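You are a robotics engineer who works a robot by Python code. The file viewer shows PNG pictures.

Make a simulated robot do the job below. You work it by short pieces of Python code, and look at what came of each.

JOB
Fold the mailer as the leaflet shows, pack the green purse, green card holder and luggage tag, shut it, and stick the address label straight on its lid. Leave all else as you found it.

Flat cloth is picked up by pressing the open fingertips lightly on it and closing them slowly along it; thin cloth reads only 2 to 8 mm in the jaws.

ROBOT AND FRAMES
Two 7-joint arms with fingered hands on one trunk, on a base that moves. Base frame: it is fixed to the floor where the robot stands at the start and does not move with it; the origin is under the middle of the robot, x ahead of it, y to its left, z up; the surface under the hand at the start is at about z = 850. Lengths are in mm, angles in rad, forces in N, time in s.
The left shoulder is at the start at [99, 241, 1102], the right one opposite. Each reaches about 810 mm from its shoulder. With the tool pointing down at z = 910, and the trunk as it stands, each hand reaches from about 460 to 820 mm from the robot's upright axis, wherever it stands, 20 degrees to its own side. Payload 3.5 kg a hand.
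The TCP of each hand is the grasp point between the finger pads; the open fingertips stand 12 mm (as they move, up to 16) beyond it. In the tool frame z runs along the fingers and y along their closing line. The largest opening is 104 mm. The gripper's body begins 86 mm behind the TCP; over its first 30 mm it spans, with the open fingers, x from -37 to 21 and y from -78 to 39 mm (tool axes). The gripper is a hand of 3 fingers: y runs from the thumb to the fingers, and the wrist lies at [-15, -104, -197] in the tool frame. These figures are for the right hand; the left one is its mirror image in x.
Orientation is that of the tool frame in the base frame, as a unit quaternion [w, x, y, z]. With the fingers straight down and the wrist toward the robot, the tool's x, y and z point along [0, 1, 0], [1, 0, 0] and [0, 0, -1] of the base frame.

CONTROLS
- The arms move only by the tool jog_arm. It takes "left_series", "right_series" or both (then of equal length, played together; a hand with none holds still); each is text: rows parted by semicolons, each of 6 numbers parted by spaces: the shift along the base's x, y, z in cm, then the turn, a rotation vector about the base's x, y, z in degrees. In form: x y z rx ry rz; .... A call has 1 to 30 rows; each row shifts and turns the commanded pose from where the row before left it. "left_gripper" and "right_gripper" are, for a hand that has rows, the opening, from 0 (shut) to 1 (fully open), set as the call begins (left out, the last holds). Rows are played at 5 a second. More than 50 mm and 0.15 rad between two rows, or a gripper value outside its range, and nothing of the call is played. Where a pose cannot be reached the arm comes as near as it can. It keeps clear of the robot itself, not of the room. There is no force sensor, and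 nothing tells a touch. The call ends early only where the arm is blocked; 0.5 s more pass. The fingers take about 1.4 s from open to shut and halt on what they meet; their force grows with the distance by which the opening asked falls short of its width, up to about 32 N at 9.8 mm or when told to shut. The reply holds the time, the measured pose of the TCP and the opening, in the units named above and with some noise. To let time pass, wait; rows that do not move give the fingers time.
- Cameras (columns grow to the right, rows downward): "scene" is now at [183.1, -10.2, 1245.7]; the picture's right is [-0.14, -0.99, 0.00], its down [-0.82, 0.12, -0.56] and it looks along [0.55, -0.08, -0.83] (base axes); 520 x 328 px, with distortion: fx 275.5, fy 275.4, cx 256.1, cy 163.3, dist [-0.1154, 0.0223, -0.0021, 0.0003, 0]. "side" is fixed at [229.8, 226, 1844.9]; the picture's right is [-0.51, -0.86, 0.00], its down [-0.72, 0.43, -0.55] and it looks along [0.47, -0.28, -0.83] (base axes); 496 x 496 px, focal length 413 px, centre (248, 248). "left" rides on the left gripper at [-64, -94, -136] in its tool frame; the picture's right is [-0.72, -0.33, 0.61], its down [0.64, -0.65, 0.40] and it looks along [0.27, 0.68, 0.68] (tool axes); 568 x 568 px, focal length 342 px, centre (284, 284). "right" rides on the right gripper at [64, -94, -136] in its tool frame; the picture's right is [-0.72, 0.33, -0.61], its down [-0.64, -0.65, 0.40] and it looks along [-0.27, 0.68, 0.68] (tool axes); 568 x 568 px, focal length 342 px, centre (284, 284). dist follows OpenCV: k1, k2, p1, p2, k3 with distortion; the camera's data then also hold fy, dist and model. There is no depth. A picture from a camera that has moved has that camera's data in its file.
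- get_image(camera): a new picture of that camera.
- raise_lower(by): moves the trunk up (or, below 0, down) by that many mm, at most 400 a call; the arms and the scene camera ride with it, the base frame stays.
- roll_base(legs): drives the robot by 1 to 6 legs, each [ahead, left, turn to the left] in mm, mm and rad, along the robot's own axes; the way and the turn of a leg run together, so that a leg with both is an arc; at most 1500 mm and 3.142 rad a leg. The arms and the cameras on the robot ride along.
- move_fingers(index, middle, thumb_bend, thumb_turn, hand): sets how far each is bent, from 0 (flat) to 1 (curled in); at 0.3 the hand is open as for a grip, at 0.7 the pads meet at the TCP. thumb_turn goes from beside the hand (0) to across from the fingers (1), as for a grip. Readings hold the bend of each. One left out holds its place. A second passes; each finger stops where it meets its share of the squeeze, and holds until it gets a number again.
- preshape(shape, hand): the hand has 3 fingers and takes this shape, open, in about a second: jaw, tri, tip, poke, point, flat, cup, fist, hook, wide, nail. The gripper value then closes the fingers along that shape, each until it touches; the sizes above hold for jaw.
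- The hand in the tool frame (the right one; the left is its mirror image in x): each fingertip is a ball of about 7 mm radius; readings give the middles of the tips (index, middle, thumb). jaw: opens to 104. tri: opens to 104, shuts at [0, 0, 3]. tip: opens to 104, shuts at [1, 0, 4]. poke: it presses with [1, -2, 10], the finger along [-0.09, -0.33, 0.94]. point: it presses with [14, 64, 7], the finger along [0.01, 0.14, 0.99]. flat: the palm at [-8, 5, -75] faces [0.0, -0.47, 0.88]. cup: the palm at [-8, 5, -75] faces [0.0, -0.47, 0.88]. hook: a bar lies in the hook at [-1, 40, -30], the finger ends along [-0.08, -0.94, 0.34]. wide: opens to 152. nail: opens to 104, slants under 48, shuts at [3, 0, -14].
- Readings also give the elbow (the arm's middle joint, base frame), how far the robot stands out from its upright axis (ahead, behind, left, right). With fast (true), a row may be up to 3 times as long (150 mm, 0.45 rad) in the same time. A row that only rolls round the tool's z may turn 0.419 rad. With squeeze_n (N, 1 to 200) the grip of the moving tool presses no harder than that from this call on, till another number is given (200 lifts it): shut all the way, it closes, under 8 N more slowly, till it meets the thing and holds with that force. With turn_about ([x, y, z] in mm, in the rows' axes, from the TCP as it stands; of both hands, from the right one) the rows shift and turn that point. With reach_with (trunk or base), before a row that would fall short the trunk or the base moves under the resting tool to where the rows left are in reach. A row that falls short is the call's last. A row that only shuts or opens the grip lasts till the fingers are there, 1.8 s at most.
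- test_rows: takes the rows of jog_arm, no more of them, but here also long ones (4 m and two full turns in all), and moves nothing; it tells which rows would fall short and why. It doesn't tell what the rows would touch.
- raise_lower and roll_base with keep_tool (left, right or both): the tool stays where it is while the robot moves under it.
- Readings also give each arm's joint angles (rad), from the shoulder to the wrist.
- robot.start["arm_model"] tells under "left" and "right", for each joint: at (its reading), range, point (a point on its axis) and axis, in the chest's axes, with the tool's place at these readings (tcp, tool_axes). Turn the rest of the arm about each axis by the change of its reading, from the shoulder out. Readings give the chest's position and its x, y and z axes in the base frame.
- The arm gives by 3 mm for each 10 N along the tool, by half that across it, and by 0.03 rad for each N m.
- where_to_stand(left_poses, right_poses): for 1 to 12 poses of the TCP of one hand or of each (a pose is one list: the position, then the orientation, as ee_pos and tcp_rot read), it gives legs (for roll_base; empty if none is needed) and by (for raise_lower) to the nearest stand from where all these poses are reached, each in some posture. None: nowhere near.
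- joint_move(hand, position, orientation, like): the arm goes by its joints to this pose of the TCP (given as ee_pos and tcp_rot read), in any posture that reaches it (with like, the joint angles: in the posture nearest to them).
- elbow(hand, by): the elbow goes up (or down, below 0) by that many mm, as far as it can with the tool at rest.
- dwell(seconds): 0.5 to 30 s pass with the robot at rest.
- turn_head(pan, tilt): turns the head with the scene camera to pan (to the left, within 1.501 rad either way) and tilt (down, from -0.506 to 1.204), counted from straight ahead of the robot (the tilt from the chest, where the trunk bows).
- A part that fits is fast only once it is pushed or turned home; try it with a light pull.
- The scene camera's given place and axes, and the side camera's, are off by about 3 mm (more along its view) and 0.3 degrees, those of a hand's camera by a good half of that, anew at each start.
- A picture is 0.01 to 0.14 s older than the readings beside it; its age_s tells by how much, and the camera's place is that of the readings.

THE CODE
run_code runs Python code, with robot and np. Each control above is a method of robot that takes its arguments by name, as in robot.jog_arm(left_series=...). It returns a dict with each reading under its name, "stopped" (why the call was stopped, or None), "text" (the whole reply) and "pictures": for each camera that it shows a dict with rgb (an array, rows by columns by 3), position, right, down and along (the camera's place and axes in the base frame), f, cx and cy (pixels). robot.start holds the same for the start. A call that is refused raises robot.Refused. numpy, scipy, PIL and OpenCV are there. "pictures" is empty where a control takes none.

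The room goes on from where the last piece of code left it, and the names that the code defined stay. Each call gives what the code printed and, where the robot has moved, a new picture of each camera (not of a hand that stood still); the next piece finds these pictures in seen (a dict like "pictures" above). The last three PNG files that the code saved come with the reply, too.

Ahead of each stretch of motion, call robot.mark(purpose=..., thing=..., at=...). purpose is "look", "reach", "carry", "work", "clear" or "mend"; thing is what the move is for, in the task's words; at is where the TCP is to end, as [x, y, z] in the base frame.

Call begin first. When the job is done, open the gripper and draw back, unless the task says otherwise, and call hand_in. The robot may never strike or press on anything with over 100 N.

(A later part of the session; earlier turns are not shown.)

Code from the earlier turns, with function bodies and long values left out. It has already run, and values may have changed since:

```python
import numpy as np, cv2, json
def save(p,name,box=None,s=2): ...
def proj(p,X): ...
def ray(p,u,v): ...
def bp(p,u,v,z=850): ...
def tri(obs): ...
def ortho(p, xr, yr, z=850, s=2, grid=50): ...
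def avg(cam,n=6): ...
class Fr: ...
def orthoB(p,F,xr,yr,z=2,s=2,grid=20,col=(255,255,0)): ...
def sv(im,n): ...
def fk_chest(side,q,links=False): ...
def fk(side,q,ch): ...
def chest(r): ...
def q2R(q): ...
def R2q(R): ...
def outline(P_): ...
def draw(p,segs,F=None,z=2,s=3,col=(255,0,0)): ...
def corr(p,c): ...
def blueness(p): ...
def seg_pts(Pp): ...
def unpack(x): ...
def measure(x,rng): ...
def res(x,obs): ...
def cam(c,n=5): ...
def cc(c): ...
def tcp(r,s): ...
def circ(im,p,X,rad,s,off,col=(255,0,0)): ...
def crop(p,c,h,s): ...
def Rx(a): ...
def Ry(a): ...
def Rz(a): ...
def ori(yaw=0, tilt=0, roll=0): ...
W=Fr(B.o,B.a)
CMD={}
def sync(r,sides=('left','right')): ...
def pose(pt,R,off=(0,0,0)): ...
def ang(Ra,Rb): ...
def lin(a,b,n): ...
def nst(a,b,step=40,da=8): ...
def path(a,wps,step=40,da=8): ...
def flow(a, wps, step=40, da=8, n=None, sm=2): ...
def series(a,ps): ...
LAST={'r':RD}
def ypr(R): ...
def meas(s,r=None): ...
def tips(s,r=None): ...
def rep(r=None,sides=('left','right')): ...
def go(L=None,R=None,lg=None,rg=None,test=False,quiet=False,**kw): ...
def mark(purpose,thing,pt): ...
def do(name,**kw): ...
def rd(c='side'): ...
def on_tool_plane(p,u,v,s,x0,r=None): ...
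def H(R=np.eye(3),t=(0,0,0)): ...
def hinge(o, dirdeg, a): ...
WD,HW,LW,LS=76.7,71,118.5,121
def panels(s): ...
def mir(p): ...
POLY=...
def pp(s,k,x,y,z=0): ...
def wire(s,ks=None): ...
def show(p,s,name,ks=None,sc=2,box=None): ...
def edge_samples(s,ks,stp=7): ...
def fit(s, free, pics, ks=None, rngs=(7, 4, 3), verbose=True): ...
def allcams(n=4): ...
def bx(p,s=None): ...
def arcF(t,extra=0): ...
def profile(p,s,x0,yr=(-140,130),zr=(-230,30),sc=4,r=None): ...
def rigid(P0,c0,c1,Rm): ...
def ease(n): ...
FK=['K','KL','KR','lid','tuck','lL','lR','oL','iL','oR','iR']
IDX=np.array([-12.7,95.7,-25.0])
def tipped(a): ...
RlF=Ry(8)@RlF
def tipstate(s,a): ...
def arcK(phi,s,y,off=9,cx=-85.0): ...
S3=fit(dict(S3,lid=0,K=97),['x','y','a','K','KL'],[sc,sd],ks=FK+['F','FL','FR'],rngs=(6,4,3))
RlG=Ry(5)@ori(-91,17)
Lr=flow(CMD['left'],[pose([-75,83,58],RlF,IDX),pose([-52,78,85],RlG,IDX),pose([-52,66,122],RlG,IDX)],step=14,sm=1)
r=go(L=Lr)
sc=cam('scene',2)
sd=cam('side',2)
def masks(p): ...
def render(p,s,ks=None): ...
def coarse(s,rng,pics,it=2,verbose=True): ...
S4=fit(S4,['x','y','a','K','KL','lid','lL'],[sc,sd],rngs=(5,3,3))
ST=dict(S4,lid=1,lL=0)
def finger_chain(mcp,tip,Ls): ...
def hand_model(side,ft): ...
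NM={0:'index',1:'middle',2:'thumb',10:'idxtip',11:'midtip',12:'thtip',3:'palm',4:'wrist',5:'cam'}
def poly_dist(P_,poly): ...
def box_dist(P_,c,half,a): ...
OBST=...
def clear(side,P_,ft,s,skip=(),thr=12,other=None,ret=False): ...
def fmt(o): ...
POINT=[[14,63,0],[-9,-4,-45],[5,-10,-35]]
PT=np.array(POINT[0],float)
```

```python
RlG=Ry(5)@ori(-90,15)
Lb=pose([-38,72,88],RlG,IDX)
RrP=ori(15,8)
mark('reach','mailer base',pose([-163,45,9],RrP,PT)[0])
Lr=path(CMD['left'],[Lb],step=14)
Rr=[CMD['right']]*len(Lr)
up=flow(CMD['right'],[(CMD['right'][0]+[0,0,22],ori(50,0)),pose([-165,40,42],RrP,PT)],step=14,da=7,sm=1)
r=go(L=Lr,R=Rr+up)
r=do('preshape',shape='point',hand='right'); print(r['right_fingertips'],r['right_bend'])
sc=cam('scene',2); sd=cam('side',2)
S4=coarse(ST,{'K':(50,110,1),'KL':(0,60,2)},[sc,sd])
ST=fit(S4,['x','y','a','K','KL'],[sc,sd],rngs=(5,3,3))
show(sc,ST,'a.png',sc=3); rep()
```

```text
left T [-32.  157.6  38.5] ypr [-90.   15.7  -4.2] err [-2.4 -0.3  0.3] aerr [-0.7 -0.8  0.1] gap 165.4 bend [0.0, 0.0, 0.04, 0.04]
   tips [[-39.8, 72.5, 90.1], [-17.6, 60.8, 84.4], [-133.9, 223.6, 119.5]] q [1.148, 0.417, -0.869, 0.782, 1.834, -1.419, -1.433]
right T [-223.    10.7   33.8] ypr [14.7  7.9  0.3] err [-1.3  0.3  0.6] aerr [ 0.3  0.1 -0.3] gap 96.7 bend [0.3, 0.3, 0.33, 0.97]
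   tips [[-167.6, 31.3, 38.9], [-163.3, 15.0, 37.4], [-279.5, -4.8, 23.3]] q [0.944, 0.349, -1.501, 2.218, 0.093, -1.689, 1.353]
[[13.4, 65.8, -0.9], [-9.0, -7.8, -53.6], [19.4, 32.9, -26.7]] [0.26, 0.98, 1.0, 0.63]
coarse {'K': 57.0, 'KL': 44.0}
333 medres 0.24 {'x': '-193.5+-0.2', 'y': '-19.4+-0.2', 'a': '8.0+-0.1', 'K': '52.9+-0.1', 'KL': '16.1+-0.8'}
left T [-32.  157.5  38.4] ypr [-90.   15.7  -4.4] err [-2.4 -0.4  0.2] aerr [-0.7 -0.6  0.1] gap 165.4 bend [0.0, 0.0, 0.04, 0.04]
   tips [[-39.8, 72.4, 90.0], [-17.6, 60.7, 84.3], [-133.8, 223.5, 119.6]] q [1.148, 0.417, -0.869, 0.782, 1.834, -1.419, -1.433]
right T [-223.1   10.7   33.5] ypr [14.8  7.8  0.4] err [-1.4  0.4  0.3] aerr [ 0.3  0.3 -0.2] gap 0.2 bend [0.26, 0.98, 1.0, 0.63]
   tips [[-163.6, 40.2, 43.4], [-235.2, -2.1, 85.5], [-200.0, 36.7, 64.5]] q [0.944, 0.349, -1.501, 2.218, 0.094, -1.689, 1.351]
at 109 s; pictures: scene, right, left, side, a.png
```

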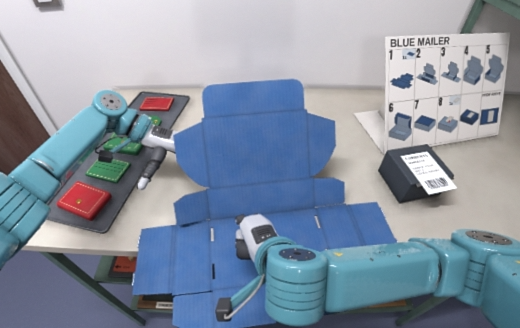

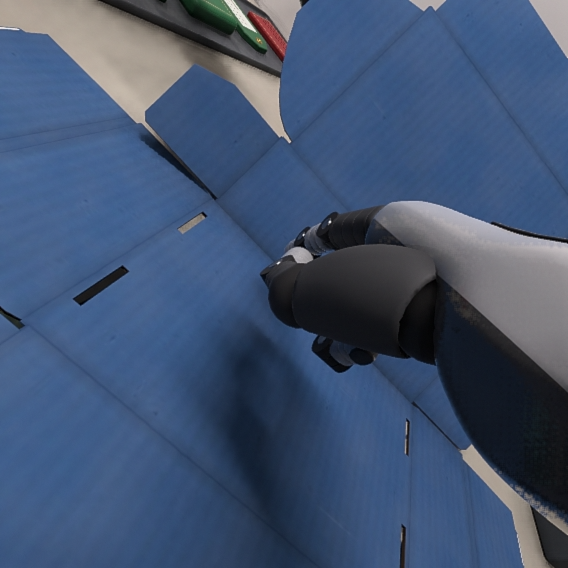

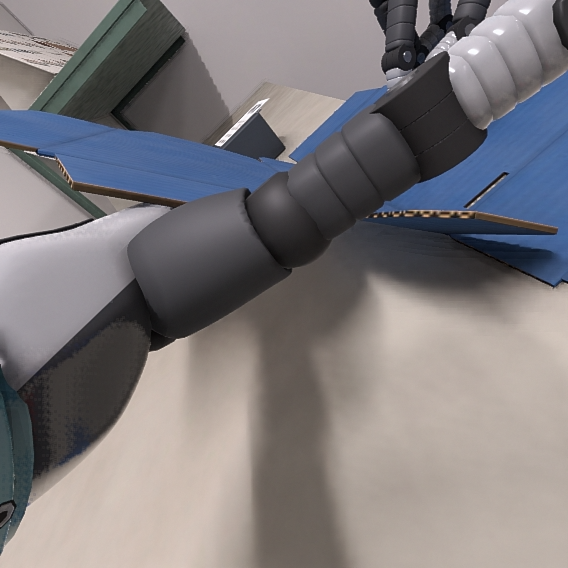

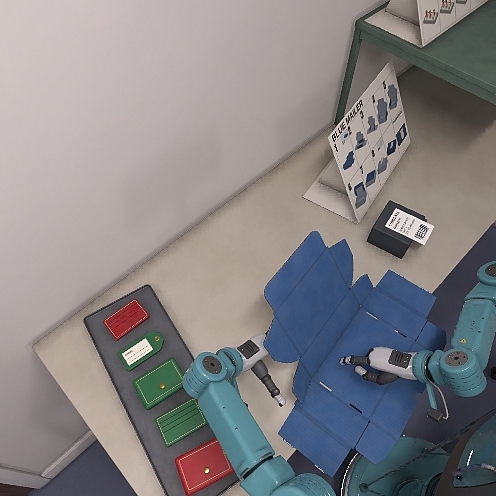

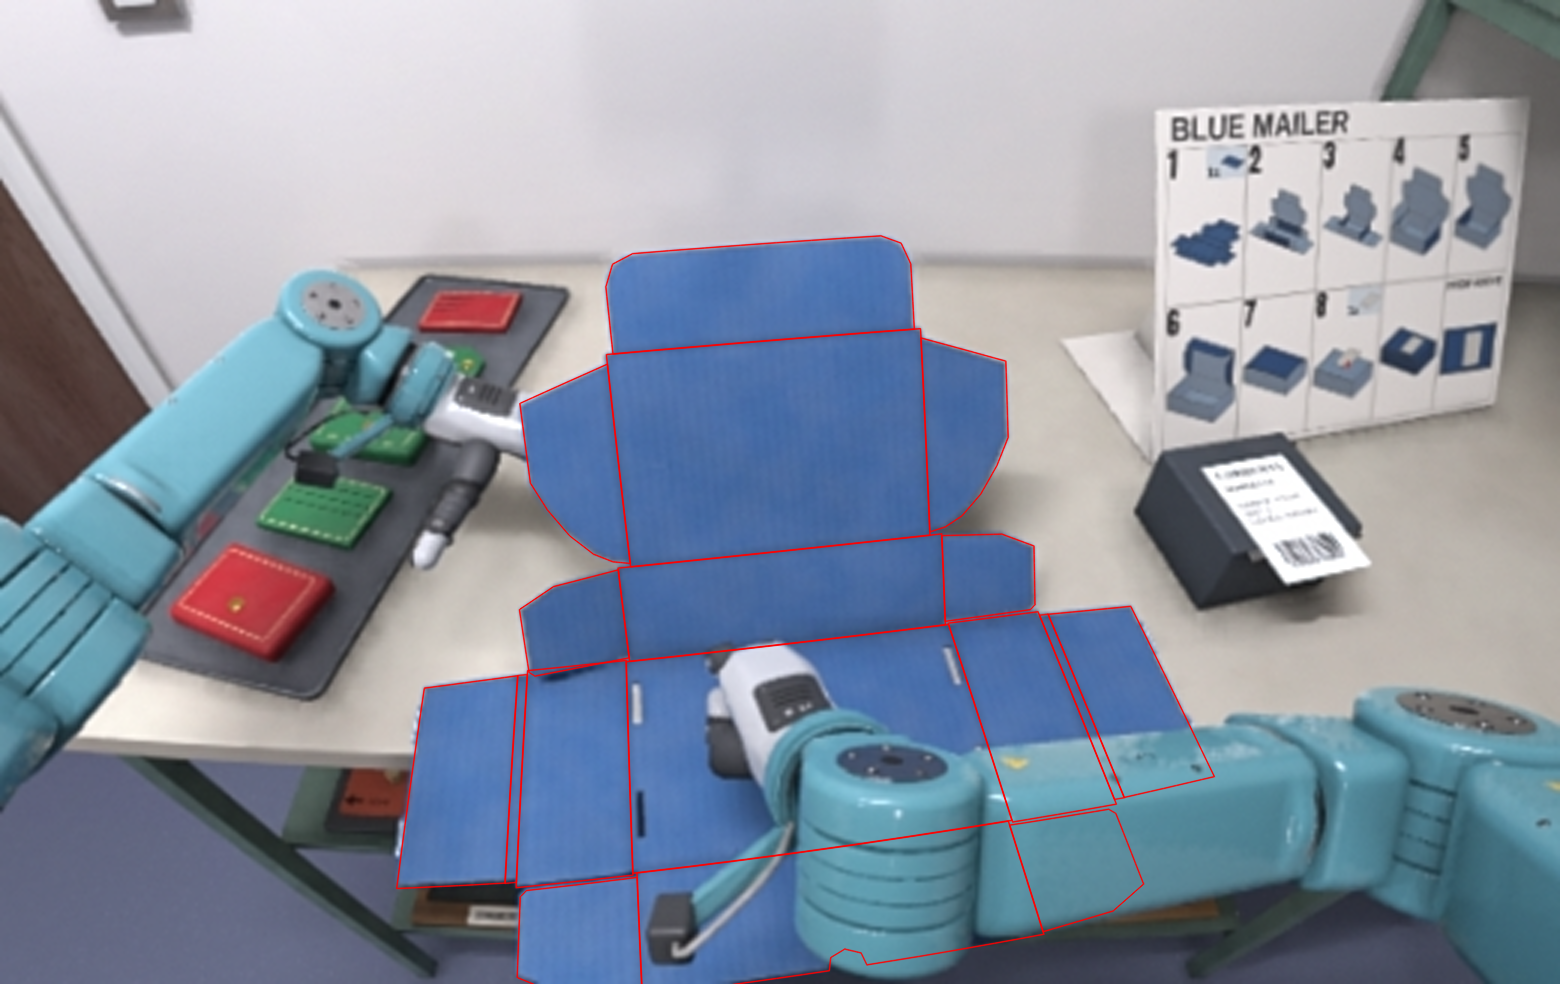

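```python
s1=dict(ST,x=-161.8,y=-3.5,a=-0.6,pit=-11,z=1.0,K=26.1,lid=-1)
for kl in(0,20,30,35,40,45,50):
    s=dict(s1,KL=kl); print(kl,[((proj(sd,W.w(pp(s,'KL',71.7,-v)))-[180,180])*4).round().tolist() for v in(53.5,7)])
sc=cam('scene',2); sd=cam('side',2)
ST=fit(ST,['x','y','a','K','KL','lid','F','lL'],[sc,sd,cam('right',1)],rngs=(4,3))
print(fmt(clear('left',meas('left'),LAST['r']['left_fingertips'],ST)))
print(robot.get_image(camera='side')['text'])
```

```text
0 [[330.0, 750.0], [373.0, 811.0]]
20 [[355.0, 753.0], [399.0, 815.0]]
30 [[371.0, 750.0], [415.0, 813.0]]
35 [[379.0, 748.0], [424.0, 811.0]]
40 [[388.0, 745.0], [433.0, 808.0]]
45 [[398.0, 741.0], [442.0, 804.0]]
50 [[407.0, 737.0], [452.0, 800.0]]
405 medres 0.28 {'x': '-192.9+-0.2', 'y': '-19.4+-0.2', 'a': '7.9+-0.1', 'K': '52.5+-0.4', 'KL': '16.9+-0.7', 'lid': '1.8+-0.6', 'F': '5.6+-18.4', 'lL': '2.1+-0.9'}
lL/palm:-3.8 lid/index:0.6 lL/index:0.7 lid/idxtip:5.0
taken
at 109 s; pictures: none, as the robot has not moved
```

```python
ST.update(F=0,lid=1,lL=0)
FLATR=[[13.2,91,-18.4],[-10.9,98.8,-12.2],[42.8,54.5,-45]]; FM=np.array(FLATR[1]); FLT=LAST['r']['left_fingertips']
def bR(R,s=None): return Rz((s or ST)['a'])@R
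for tl,ro in((22,4),(25,4),(27,4),(25,8)):
    Ph=pose(bx([36,58,9.5]),bR(ori(6,tl,-ro)),FM)
    print(tl,ro,(Ph[0]+Ph[1]@np.array(FLATR[0])),fmt(clear('right',Ph,FLATR,dict(ST,K=152,lid=3,KL=3))))
def arcB(phi,s,y,off=8.5):
    a=np.radians(phi); return bx([WD+s*np.cos(a)+off*np.sin(a),y,1.2+s*np.sin(a)-off*np.cos(a)])
RlK=bR(ori(-92,15))
for f in(55,70,90,110,130,150):
    Pk=pose(arcB(f,62,94),RlK,IDX); print(f,Pk[0],fmt(clear('left',Pk,FLT,dict(ST,K=f,lid=1,KL=10),thr=6,other=(Ph,FLATR))))
go(L=[pose(arcB(55,62,94),RlK,IDX),pose(arcB(100,62,94),RlK,IDX),pose(arcB(155,62,94),RlK,IDX)],R=[Ph],test=True)
```

```text
22 4 [-180.3   64.2   10.6] tuck/wrist:-12.8 base/midtip:0.3 base/idxtip:1.4 table/midtip:2.5 lid/palm:3.4 table/idxtip:3.6 K/midtip:3.8 K/middle:4.8 lid/middle:5.5 base/middle:6.8 lid/index:7.3 K/index:8.0 K/idxtip:8.0 base/index:8.1 lid/idxtip:8.6 lid/wrist:9.0 table/middle:9.0 base/thtip:9.8 lid/midtip:10.1 table/index:10.3
25 4 [-180.4   64.2   10.1] tuck/wrist:-1.6 base/midtip:0.3 base/idxtip:0.9 table/midtip:2.5 table/idxtip:3.1 K/midtip:3.8 K/middle:5.8 base/middle:6.0 base/index:6.9 base/thtip:7.0 lid/middle:7.1 table/middle:8.2 K/idxtip:8.9 lid/palm:8.9 table/index:9.1 K/index:9.3 lid/index:9.7 lid/idxtip:9.9 base/thumb:10.9 lid/midtip:10.9 F/thumb:11.5
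27 4 [-180.5   64.1    9.8] base/midtip:0.3 base/idxtip:0.6 table/midtip:2.5 table/idxtip:2.8 K/midtip:3.8 base/thtip:5.1 base/middle:5.4 base/index:6.0 tuck/wrist:6.3 F/thumb:6.4 K/middle:6.4 table/middle:7.6 base/thumb:8.2 lid/middle:8.2 table/index:8.2 K/idxtip:9.3 K/index:10.2 lid/index:10.8 lid/idxtip:10.8 lid/midtip:11.4 oL/thtip:11.6
25 8 [-180.4   64.2    8.4] tuck/wrist:-1.0 base/idxtip:-0.8 base/midtip:0.3 table/idxtip:1.4 table/midtip:2.5 base/thtip:3.2 K/midtip:3.8 base/index:5.2 K/middle:5.8 base/middle:5.9 base/thumb:6.9 lid/middle:7.2 table/index:7.4 table/middle:8.1 lid/palm:9.0 F/thumb:9.8 oL/thtip:9.9 K/idxtip:10.4 K/index:10.9 lid/midtip:10.9 lid/index:11.2 lid/idxtip:11.6 oL/thumb:11.6
55 [-83.9 176.9  -1.8] lL/index:-9.0 lid/index:-5.4 lid/idxtip:-4.9 K/index:-4.6 K/idxtip:-4.6 lL/idxtip:-3.1 KL/index:0.1 lL/middle:3.5 KL/idxtip:5.1 lL/palm:5.6
70 [-97.1 175.1   7.6] lL/index:-6.1 lid/index:-2.5 lid/idxtip:-2.0 K/index:-1.6 K/idxtip:-1.6 lL/idxtip:-1.0 KL/index:2.4
90 [-117.6  172.3   14.3] K/idxtip:1.5 lid/index:1.9 lid/idxtip:1.9 K/index:2.2 lL/index:2.2 lL/idxtip:2.6 KL/index:5.9
110 [-139.1  169.3   13.5] K/idxtip:1.7 lid/idxtip:4.2 lid/index:5.6 K/index:5.7
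130 [-159.   166.5    5.2] K/idxtip:1.8 lid/idxtip:5.2
150 [-175.   164.3   -9.4] K/idxtip:1.8 lid/idxtip:5.4
right hand would fall short: row 1, 2, 3 (row 1: the arm would meet the robot's body; short by 51.0 mm and 0.192 rad; the last pose is in reach with the trunk moved by 50.0 mm; with reach_with the robot looks for a place from which the rows are in reach)
left fingertips at the last pose, as now bent (base frame): [[353.0, -94.0, 887.0], [378.0, -96.0, 884.0], [212.0, 16.0, 909.0]]
right fingertips at the last pose, as now bent (base frame): [[347.0, -116.0, 832.0], [278.0, -175.0, 853.0], [308.0, -129.0, 841.0]]
at 109 s; pictures: scene, side
```

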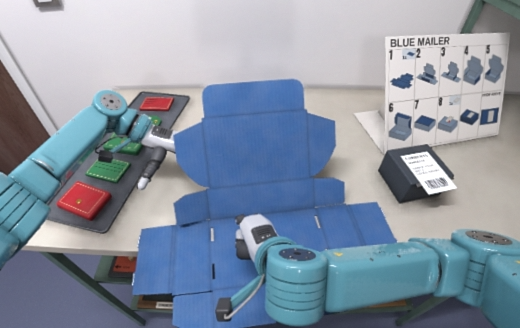

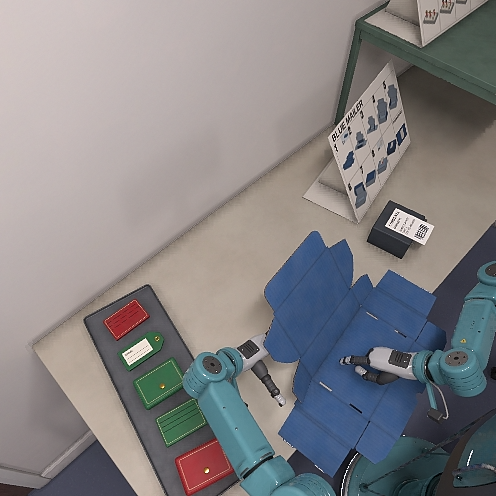

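```python
def reach(side,P_):
    a={side+'_series':series(CMD[side],P_ if isinstance(P_,list) else [P_])}
    return robot.test_rows(**a)['text'].split('\n')[0][:230]
for yw,tl,ro in((14,27,3),(20,27,3),(26,28,3),(32,29,3)):
    Ph=pose(bx([36,58,9.5]),bR(ori(yw,tl,-ro)),FM)
    print(yw,(Ph[0]+Ph[1]@np.array(FLATR[0])),fmt(clear('right',Ph,FLATR,dict(ST,K=150,lid=3,KL=3),thr=7)),'\n   ',reach('right',Ph))
```

```text
14 [-183.2   61.8   10.2] base/midtip:0.3 base/idxtip:1.0 table/midtip:2.5 table/idxtip:3.2 K/midtip:5.2 base/middle:5.4 base/thtip:6.1 base/index:6.4 F/thumb:6.7 
    every row is in reach
20 [-185.1   59.8   10.2] base/midtip:0.3 base/idxtip:1.0 table/midtip:2.5 table/idxtip:3.2 K/midtip:5.2 base/middle:5.4 base/thtip:6.1 base/index:6.4 tuck/wrist:6.4 F/thumb:6.7 
    every row is in reach
26 [-186.8   57.6   10. ] base/midtip:0.3 base/idxtip:0.8 table/midtip:2.5 table/idxtip:3.0 F/thumb:4.2 base/middle:5.1 base/thtip:5.1 K/midtip:5.2 tuck/wrist:5.4 base/index:6.0 
    every row is in reach
32 [-188.2   55.2    9.9] base/midtip:0.3 base/idxtip:0.7 F/thumb:1.7 table/midtip:2.5 table/idxtip:2.9 tuck/wrist:3.8 base/thtip:4.2 base/middle:4.8 F/wrist:5.0 K/midtip:5.2 base/index:5.6 base/thumb:6.4 table/middle:7.0 
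    every row is in reach
at 109 s; pictures: scene, side
```

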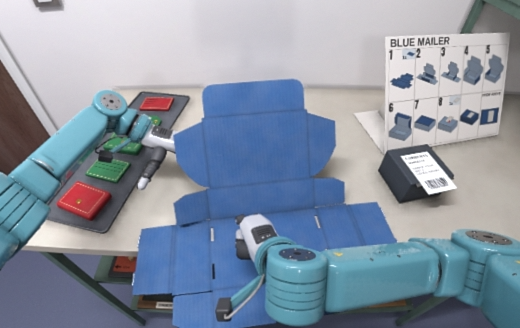

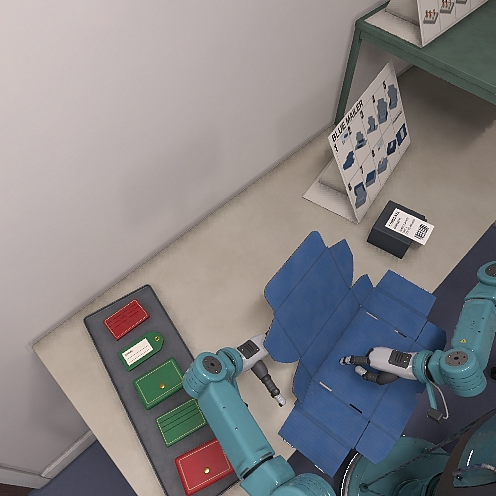

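```python
Rh2=bR(ori(18,25,-3))
mark('mend','mailer back wall',pose(bx([36,58,6]),Rh2,FM)[0])
r=do('preshape',shape='flat',hand='right'); print(r['right_fingertips'])
Rr=flow(CMD['right'],[pose(bx([36,58,32]),Rh2,FM),pose(bx([36,58,17]),Rh2,FM)],step=14,da=5,sm=1)+[pose(bx([36,58,z]),Rh2,FM) for z in(12,9,6.5,4.5)]
RlK=bR(ori(-93,16))
Lr=flow(CMD['left'],[pose(arcB(53,90,90,20),RlK,IDX),pose(arcB(53,63,94,18),RlK,IDX)],n=len(Rr),sm=1)
r=go(L=Lr,R=Rr); print(r['right_fingertips'],W.l(r['right_elbow']))
sc=cam('scene',2); sd=cam('side',2)
ST=fit(ST,['x','y','a','K'],[sc,sd],rngs=(6,3,3))
show(sc,ST,'a.png',sc=3)
```

```text
[[11.4, 91.8, -18.4], [-11.0, 97.1, -11.1], [41.1, 54.4, -46.2]]
left T [-76.  176.8  -9.3] ypr [-85.4  16.2   0.9] err [-3.4 -0.6  0.4] aerr [-0.1 -0.9 -0.3] gap 165.4 bend [0.0, 0.0, 0.04, 0.04]
   tips [[-81.6, 91.4, 42.1], [-58.1, 81.5, 38.6], [-189.7, 234.5, 61.7]] q [0.873, 0.62, -0.81, 1.185, 1.815, -1.189, -1.384]
right T [-246.6   13.3  -48.3] ypr [25.9 24.8 -2.7] err [-2.  -0.2  0.5] aerr [ 0.2  0.3 -0. ] gap 0.2 bend [0.0, 0.0, 0.32, 0.0]
   tips [[-184.5, 59.6, 10.3], [-164.2, 43.8, 13.7], [-238.0, 67.0, 17.0]] q [0.808, 0.452, -1.834, 2.065, -0.532, -1.337, 1.511]
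[[11.8, 93.9, -21.8], [-11.4, 105.2, -19.1], [41.5, 56.6, -48.0]] [-356.4 -342.   141.3]
326 medres 0.2 {'x': '-202.6+-0.2', 'y': '-22.9+-0.2', 'a': '12.7+-0.1', 'K': '46.0+-0.1'}
at 113 s; pictures: scene, right, left, side, a.png
```

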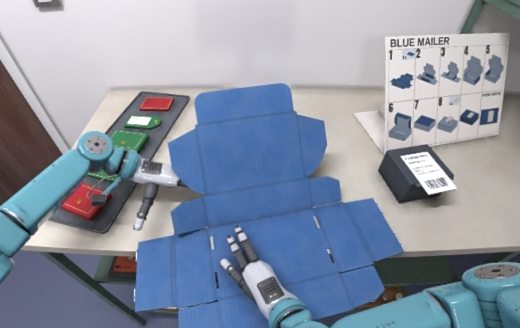

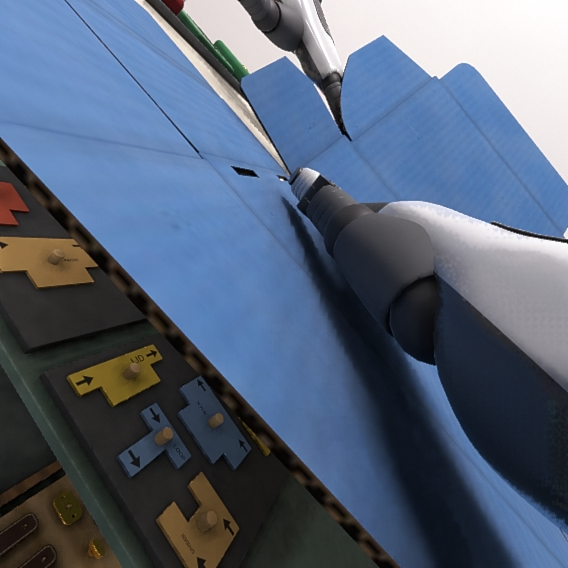

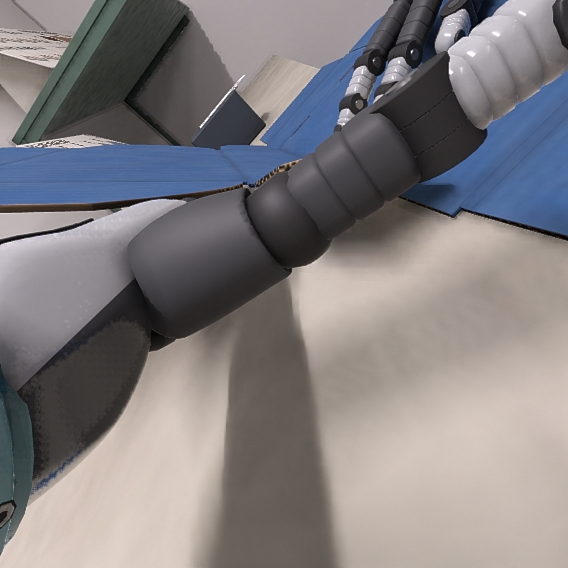

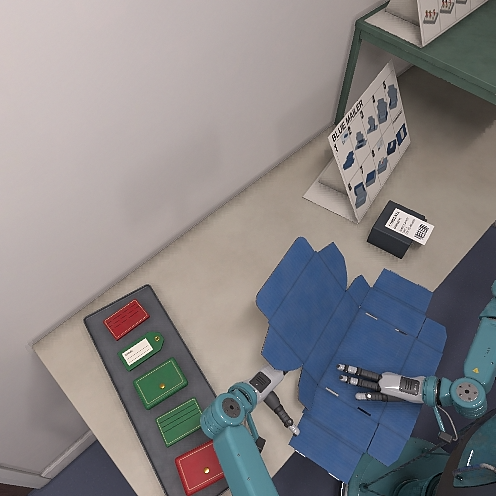

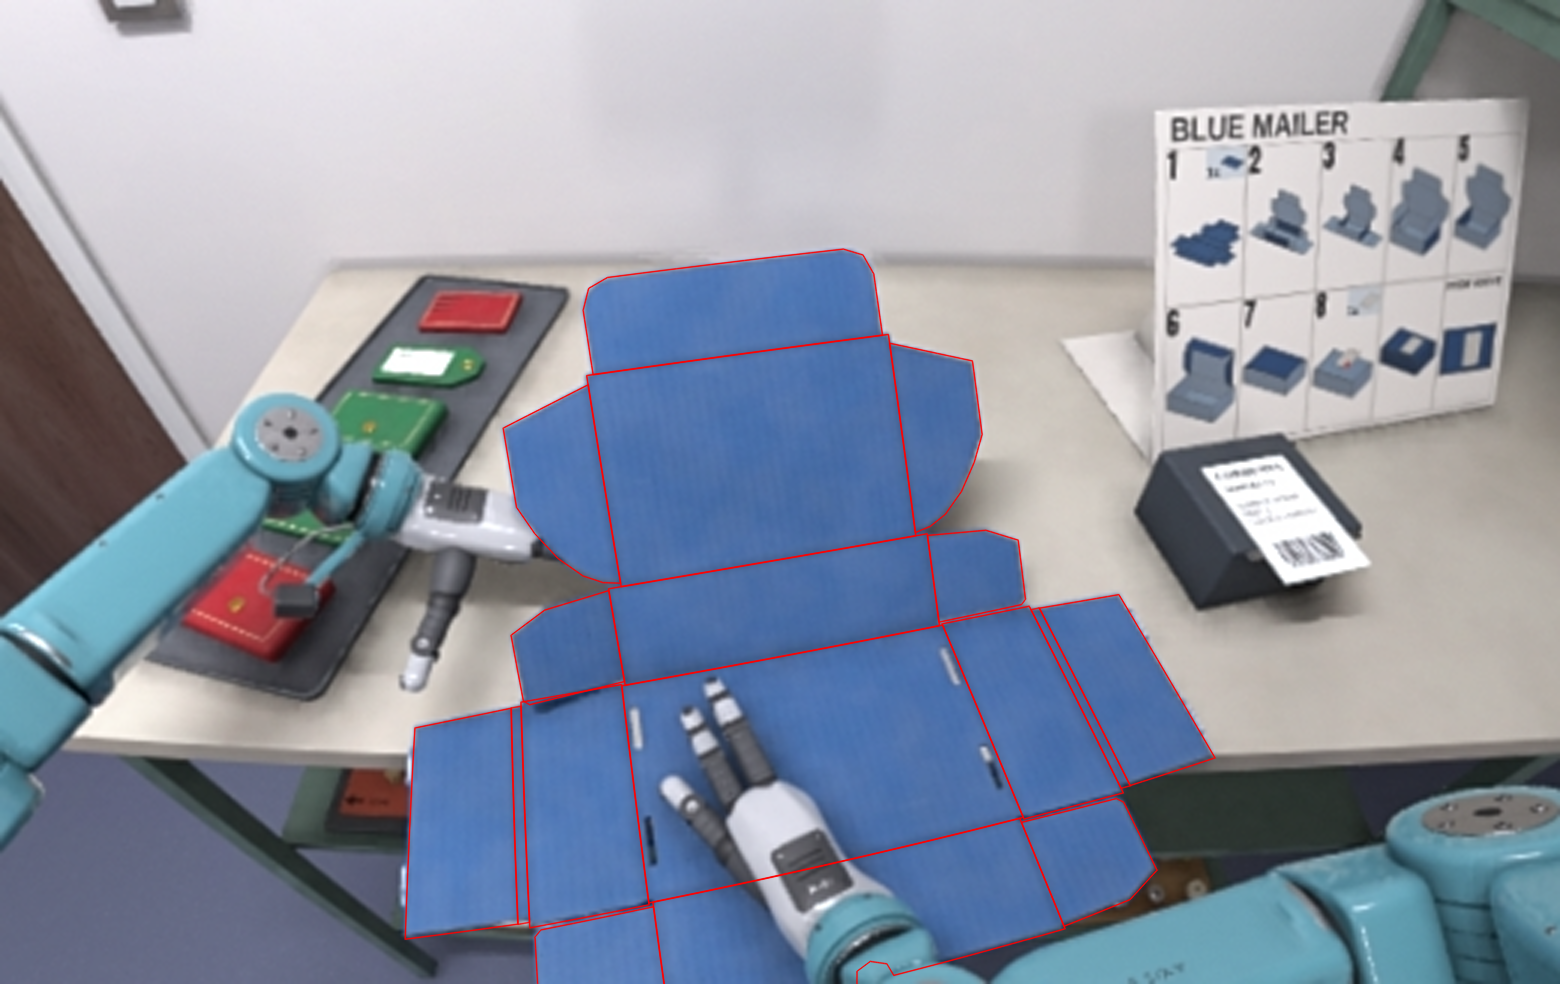

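```python
FLATR=LAST['r']['right_fingertips']; FM=np.array(FLATR[1]); FI=np.array(FLATR[0])
Rh3=ori(24,23,2)
P1=pose([-149,71,11.5],Rh3,FM); print(P1[0]+Rh3@FI, fmt(clear('right',P1,FLATR,ST,thr=6)))
P2=pose([-103,66,11.5],Rh3,FM)
mark('mend','mailer',P2[0])
Lq=pose([-52,225,40],ori(-86,14),IDX)
Lr=flow(CMD['left'],[pose([-66,120,44],ori(-86,15),IDX),Lq],step=22,sm=1)
Rr=lin(CMD['right'],P1,len(Lr))+[(P1[0]+(P2[0]-P1[0])*t,Rh3) for t in np.arange(1,7)/6]
r=go(L=Lr,R=Rr)
def look(s,rng,free,n=2,extra=(),pic=True,rngs=(5,3,3)):
    global sc,sd
    sc=cam('scene',n); sd=cam('side',n)
    if rng: s=coarse(s,rng,[sc,sd],it=3)
    s=fit(s,free,[sc,sd]+[cam(c,1) for c in extra],rngs=rngs)
    if pic: show(sc,s,'a.png',sc=3,box=(80,40,460,328)); show(sd,s,'b.png',sc=4,box=(200,200,480,496))
    return s
ST=look(dict(ST,x=-172,a=4),{'x':(-200,-150,2),'a':(-6,14,0.5),'y':(-36,0,2),'K':(35,60,1)},['x','y','a','K','KL'])
```

```text
[-168.9   87.6   10.4] base/idxtip:1.2 K/midtip:1.9 base/midtip:2.3 table/idxtip:3.4 table/midtip:4.5
left T [-48.1 311.8  -7.1] ypr [-86.   14.4   1.1] err [-2.7 -0.7  0.3] aerr [-0.3 -1.2  0. ] gap 165.4 bend [0.0, 0.0, 0.04, 0.04]
   tips [[-54.7, 224.9, 41.5], [-31.2, 214.8, 37.7], [-161.3, 368.3, 65.5]] q [1.072, 0.593, -0.75, 0.586, 1.838, -1.506, -1.792]
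right T [-193.    42.6  -47.1] ypr [24.  23.   2.2] err [-2.9  0.6 -0.3] aerr [ 0.2  0.1 -0. ] gap 96.0 bend [0.0, 0.0, 0.7, 0.0]
   tips [[-125.2, 84.0, 13.9], [-105.7, 67.6, 12.3], [-177.5, 91.0, 20.1]] q [0.881, 0.38, -1.73, 1.918, -0.356, -1.206, 1.546]
coarse {'x': -178.0, 'a': 2.5, 'y': -12.0, 'K': 41.0}
358 medres 0.15 {'x': '-178.3+-0.2', 'y': '-13.1+-0.2', 'a': '2.5+-0.1', 'K': '39.4+-0.1', 'KL': '15.8+-0.9'}
at 116 s; pictures: scene, right, left, side, a.png, b.png
```

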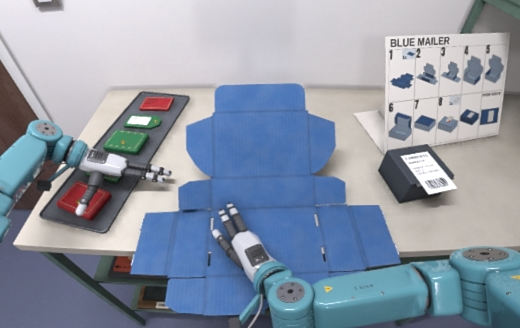

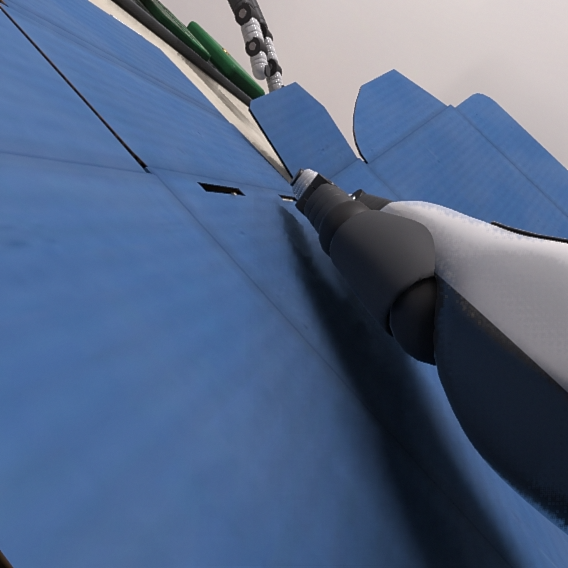

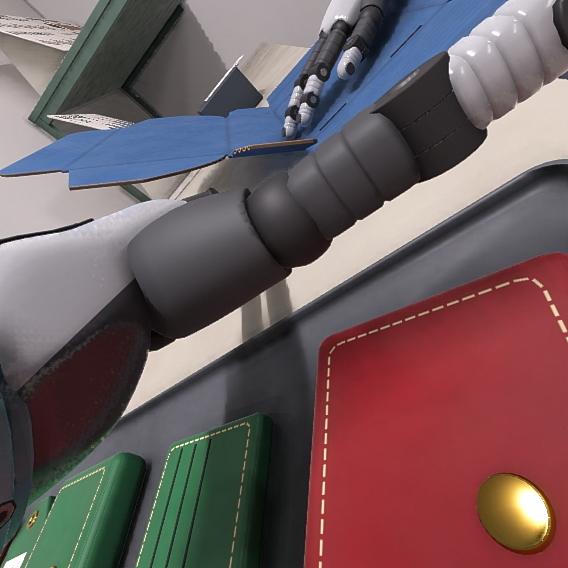

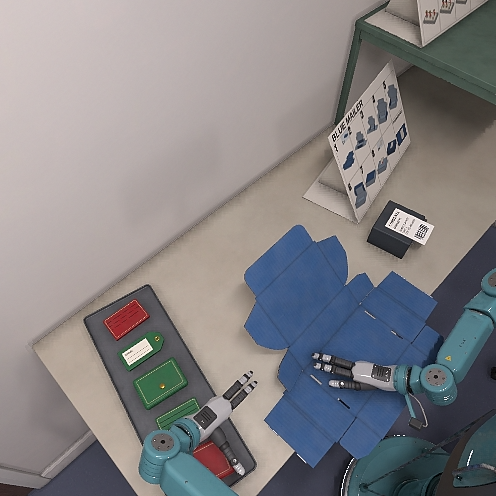

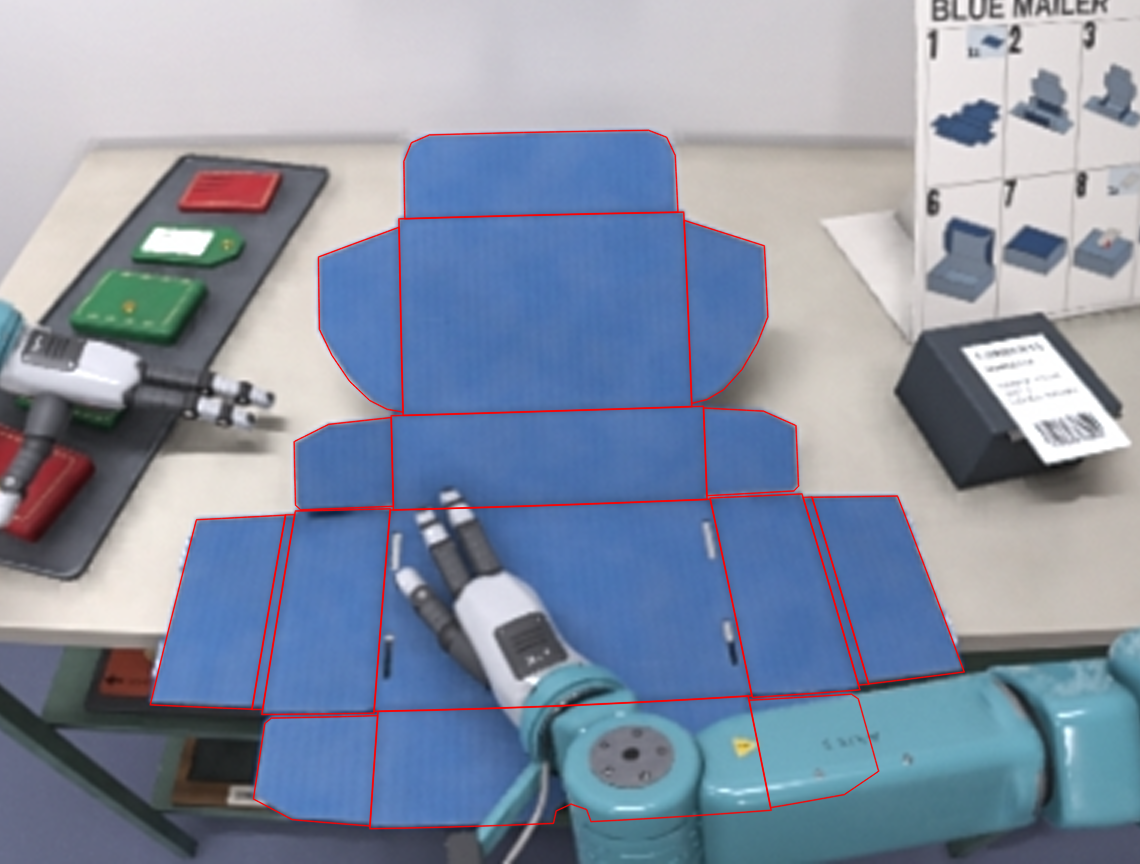

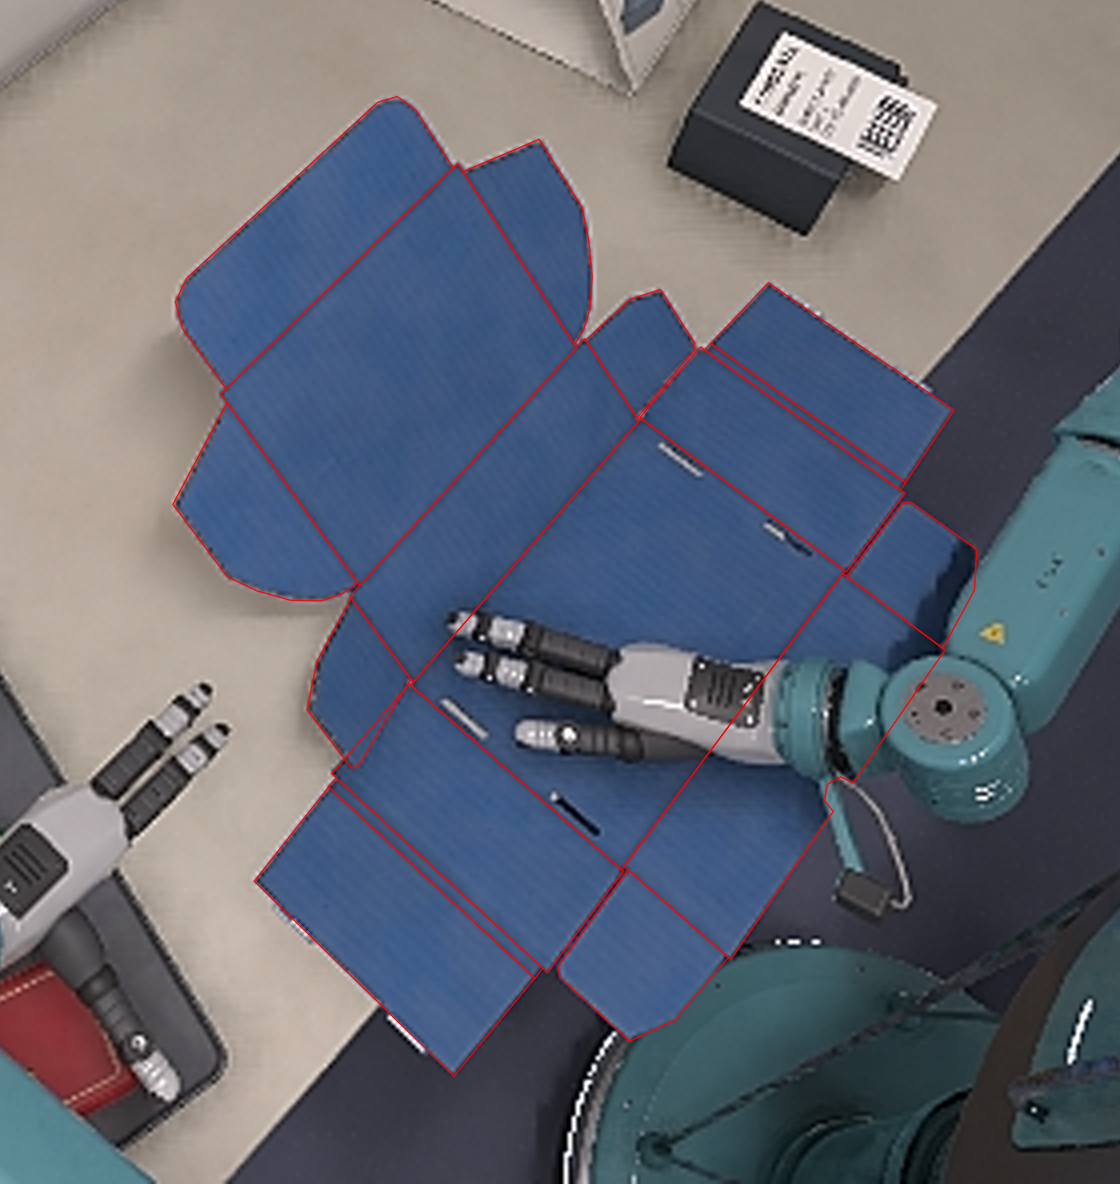

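```python
mark('mend','mailer',pose([-83,26,11.5],Rh3,FM)[0])
Rr=[pose(q,Rh3,FM) for q in ([-106,54,11.5],[-106,40,11.5],[-103,28,11.5],[-97,26,11.5],[-91,26,11.5],[-86,26,11.5],[-83,26,11.5])]
r=go(R=Rr)
ST=look(dict(ST,x=-161,a=0),{'x':(-175,-150,1),'a':(-6,6,0.5),'y':(-26,0,1)},['x','y','a','K','KL'],pic=False)
Rh4=bR(ori(22,23,3))
Ph=pose(bx([-11,58,9.5]),Rh4,FM)
print(fmt(clear('right',Ph,FLATR,dict(ST,K=170,lid=-11,KL=0),thr=6)), reach('right',Ph))
RlK=bR(ori(-87,14))
for f in(39,45,55,70,90,120,150,170):
    Pk=pose(arcB(f,60,94),RlK,IDX); print(f,Pk[0],fmt(clear('left',Pk,FLT,dict(ST,K=f,lid=0 if f<165 else -11,KL=16 if f<100 else 0),thr=6,other=(Ph,FLATR))),'|',reach('left',Pk)[:90])
```

```text
right T [-172.1    1.4  -46.2] ypr [24.  23.   2.2] err [-2.  -0.5  0.6] aerr [ 0.2  0.1 -0. ] gap 96.0 bend [0.0, 0.0, 0.7, 0.0]
   tips [[-104.3, 42.8, 14.8], [-84.2, 25.7, 12.0], [-156.6, 49.8, 21.0]] q [0.911, 0.506, -1.717, 1.946, -0.347, -1.107, 1.564]
coarse {'x': -164.0, 'a': -2.5, 'y': -7.0}
375 medres 0.15 {'x': '-162.9+-0.2', 'y': '-6.6+-0.2', 'a': '-2.9+-0.1', 'K': '38.6+-0.1', 'KL': '15.9+-0.9'}
tuck/wrist:-10.0 base/idxtip:-0.4 base/midtip:0.3 lid/palm:1.4 table/idxtip:1.8 lid/midtip:2.2 table/midtip:2.5 lid/middle:2.6 base/middle:4.9 lid/index:5.2 tuck/palm:5.7 every row is in reach
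39 [-17.3 167.7 -15.1] K/index:-8.3 K/idxtip:-8.3 lL/middle:-7.8 lid/index:-5.6 lid/idxtip:-5.6 lL/index:-4.2 KL/index:-2.0 lL/idxtip:-1.8 KL/idxtip:4.4 | every row is in reach
45 [-20.8 167.9  -9.8] K/index:-7.5 K/idxtip:-7.5 lid/index:-6.2 lid/idxtip:-6.2 lL/index:-5.8 lL/middle:-5.2 lL/idxtip:-2.4 KL/index:-2.2 KL/idxtip:4.4 | every row is in reach
55 [-27.9 168.2  -1.9] lL/index:-8.2 K/index:-6.4 K/idxtip:-5.9 lid/index:-5.9 lid/idxtip:-5.7 lL/idxtip:-2.7 KL/index:-1.6 lL/middle:-0.1 KL/idxtip:4.7 | every row is in reach
70 [-40.7 168.8   7.3] lL/index:-9.5 lid/index:-4.0 K/index:-3.1 K/idxtip:-3.1 lid/idxtip:-3.1 lL/idxtip:-1.5 KL/index:0.2 KL/idxtip:5.6 | every row is in reach
90 [-60.7 169.8  13.8] lL/index:-0.8 K/index:0.9 K/idxtip:0.9 lid/index:0.9 lid/idxtip:0.9 lL/idxtip:1.8 KL/index:3.9 | every row is in reach
120 [-91.8 171.4  10. ] K/idxtip:1.8 lid/idxtip:5.5 | every row is in reach
150 [-116.8  172.6   -8.8] K/idxtip:1.7 | every row is in reach
170 [-126.7  173.1  -27.4] K/midtip:1.3 K/idxtip:1.5 | every row is in reach
at 118 s; pictures: scene, right, side
```

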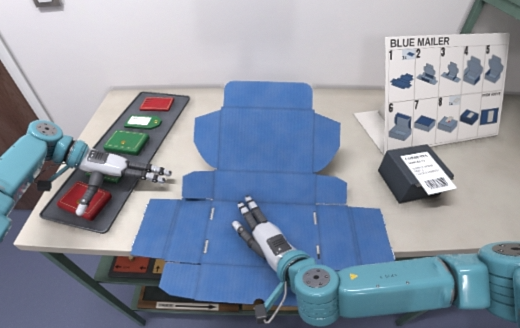

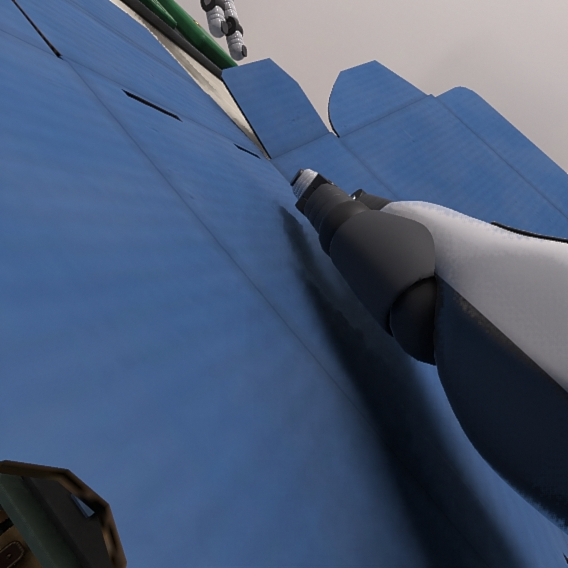

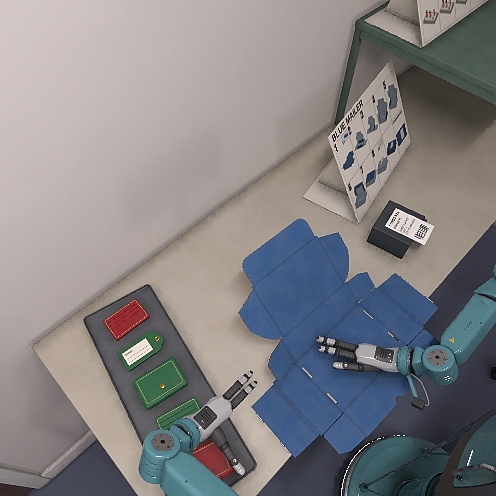

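```python
FLATR=LAST['r']['right_fingertips']; FM=np.array(FLATR[1]); FI=np.array(FLATR[0])
Rh4=bR(ori(24,22.5,1))
def Ph_(z): return pose(bx([-10,60,z]),Rh4,FM)
print(Ph_(9.5)[0]+Rh4@FI)
RlK=bR(ori(-87,14))
Lin=[pose(bx([126,y,z]),RlK,IDX) for y,z in((215,30),(195,22),(170,20),(145,20),(120,20),(104,20),(94,21))]
for q in Lin: print(fmt(clear('left',q,FLT,ST,thr=4)))
mark('reach','mailer back wall',Lin[-1][0])
Rr=flow(CMD['right'],[pose(bx([45,40,20]),Rh3,FM),Ph_(18)],step=20,sm=1)+[Ph_(z) for z in(13,9,6,3.5,1.5)]
Lr=lin(CMD['left'],Lin[0],len(Rr)-2)+Lin[1:]
r=go(L=Lr,R=Rr); print(r['right_fingertips'])
ST=look(ST,{'K':(35,60,1),'KL':(0,50,2)},['x','y','a','K','KL'])
```

```text
[-189.1   71.9   11.9]




KL/index:-2.7 KL/idxtip:2.4
KL/index:-7.1 K/index:-3.1 K/idxtip:-0.9 KL/idxtip:-0.3
KL/index:-9.0 K/index:-8.5 K/idxtip:-1.6 lL/index:1.4 lL/middle:1.6 lid/index:1.7 KL/palm:2.8
left T [-36.7 302.3 -10.5] ypr [-87.5  14.3   1. ] err [-16.7 134.5  15.9] aerr [-0.3 -1.   2.3] gap 165.4 bend [0.0, 0.0, 0.04, 0.04]
   tips [[-45.5, 215.5, 38.0], [-22.4, 204.9, 34.2], [-148.2, 361.8, 62.5]] q [1.25, 0.41, -0.822, 0.133, 1.817, -1.567, -2.019]
right T [-245.1   25.   -38.6] ypr [22.  22.6  1.4] err [13.8 -7.6 17.6] aerr [0.4 0.  0.9] gap 96.0 bend [0.0, 0.0, 0.7, 0.0]
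   tips [[-175.9, 65.0, 21.8], [-156.1, 47.4, 20.9], [-228.0, 73.9, 27.9]] q [0.792, 0.415, -1.772, 2.072, -0.457, -1.381, 1.527]
[[12.6, 96.2, -25.0], [-11.1, 106.9, -20.2], [40.5, 56.8, -47.3]]
coarse {'K': 39.0, 'KL': 18.0}
376 medres 0.14 {'x': '-162.9+-0.2', 'y': '-6.8+-0.2', 'a': '-2.8+-0.0', 'K': '38.6+-0.1', 'KL': '15.9+-0.9'}
at 119 s; pictures: scene, right, left, side, a.png, b.png
```

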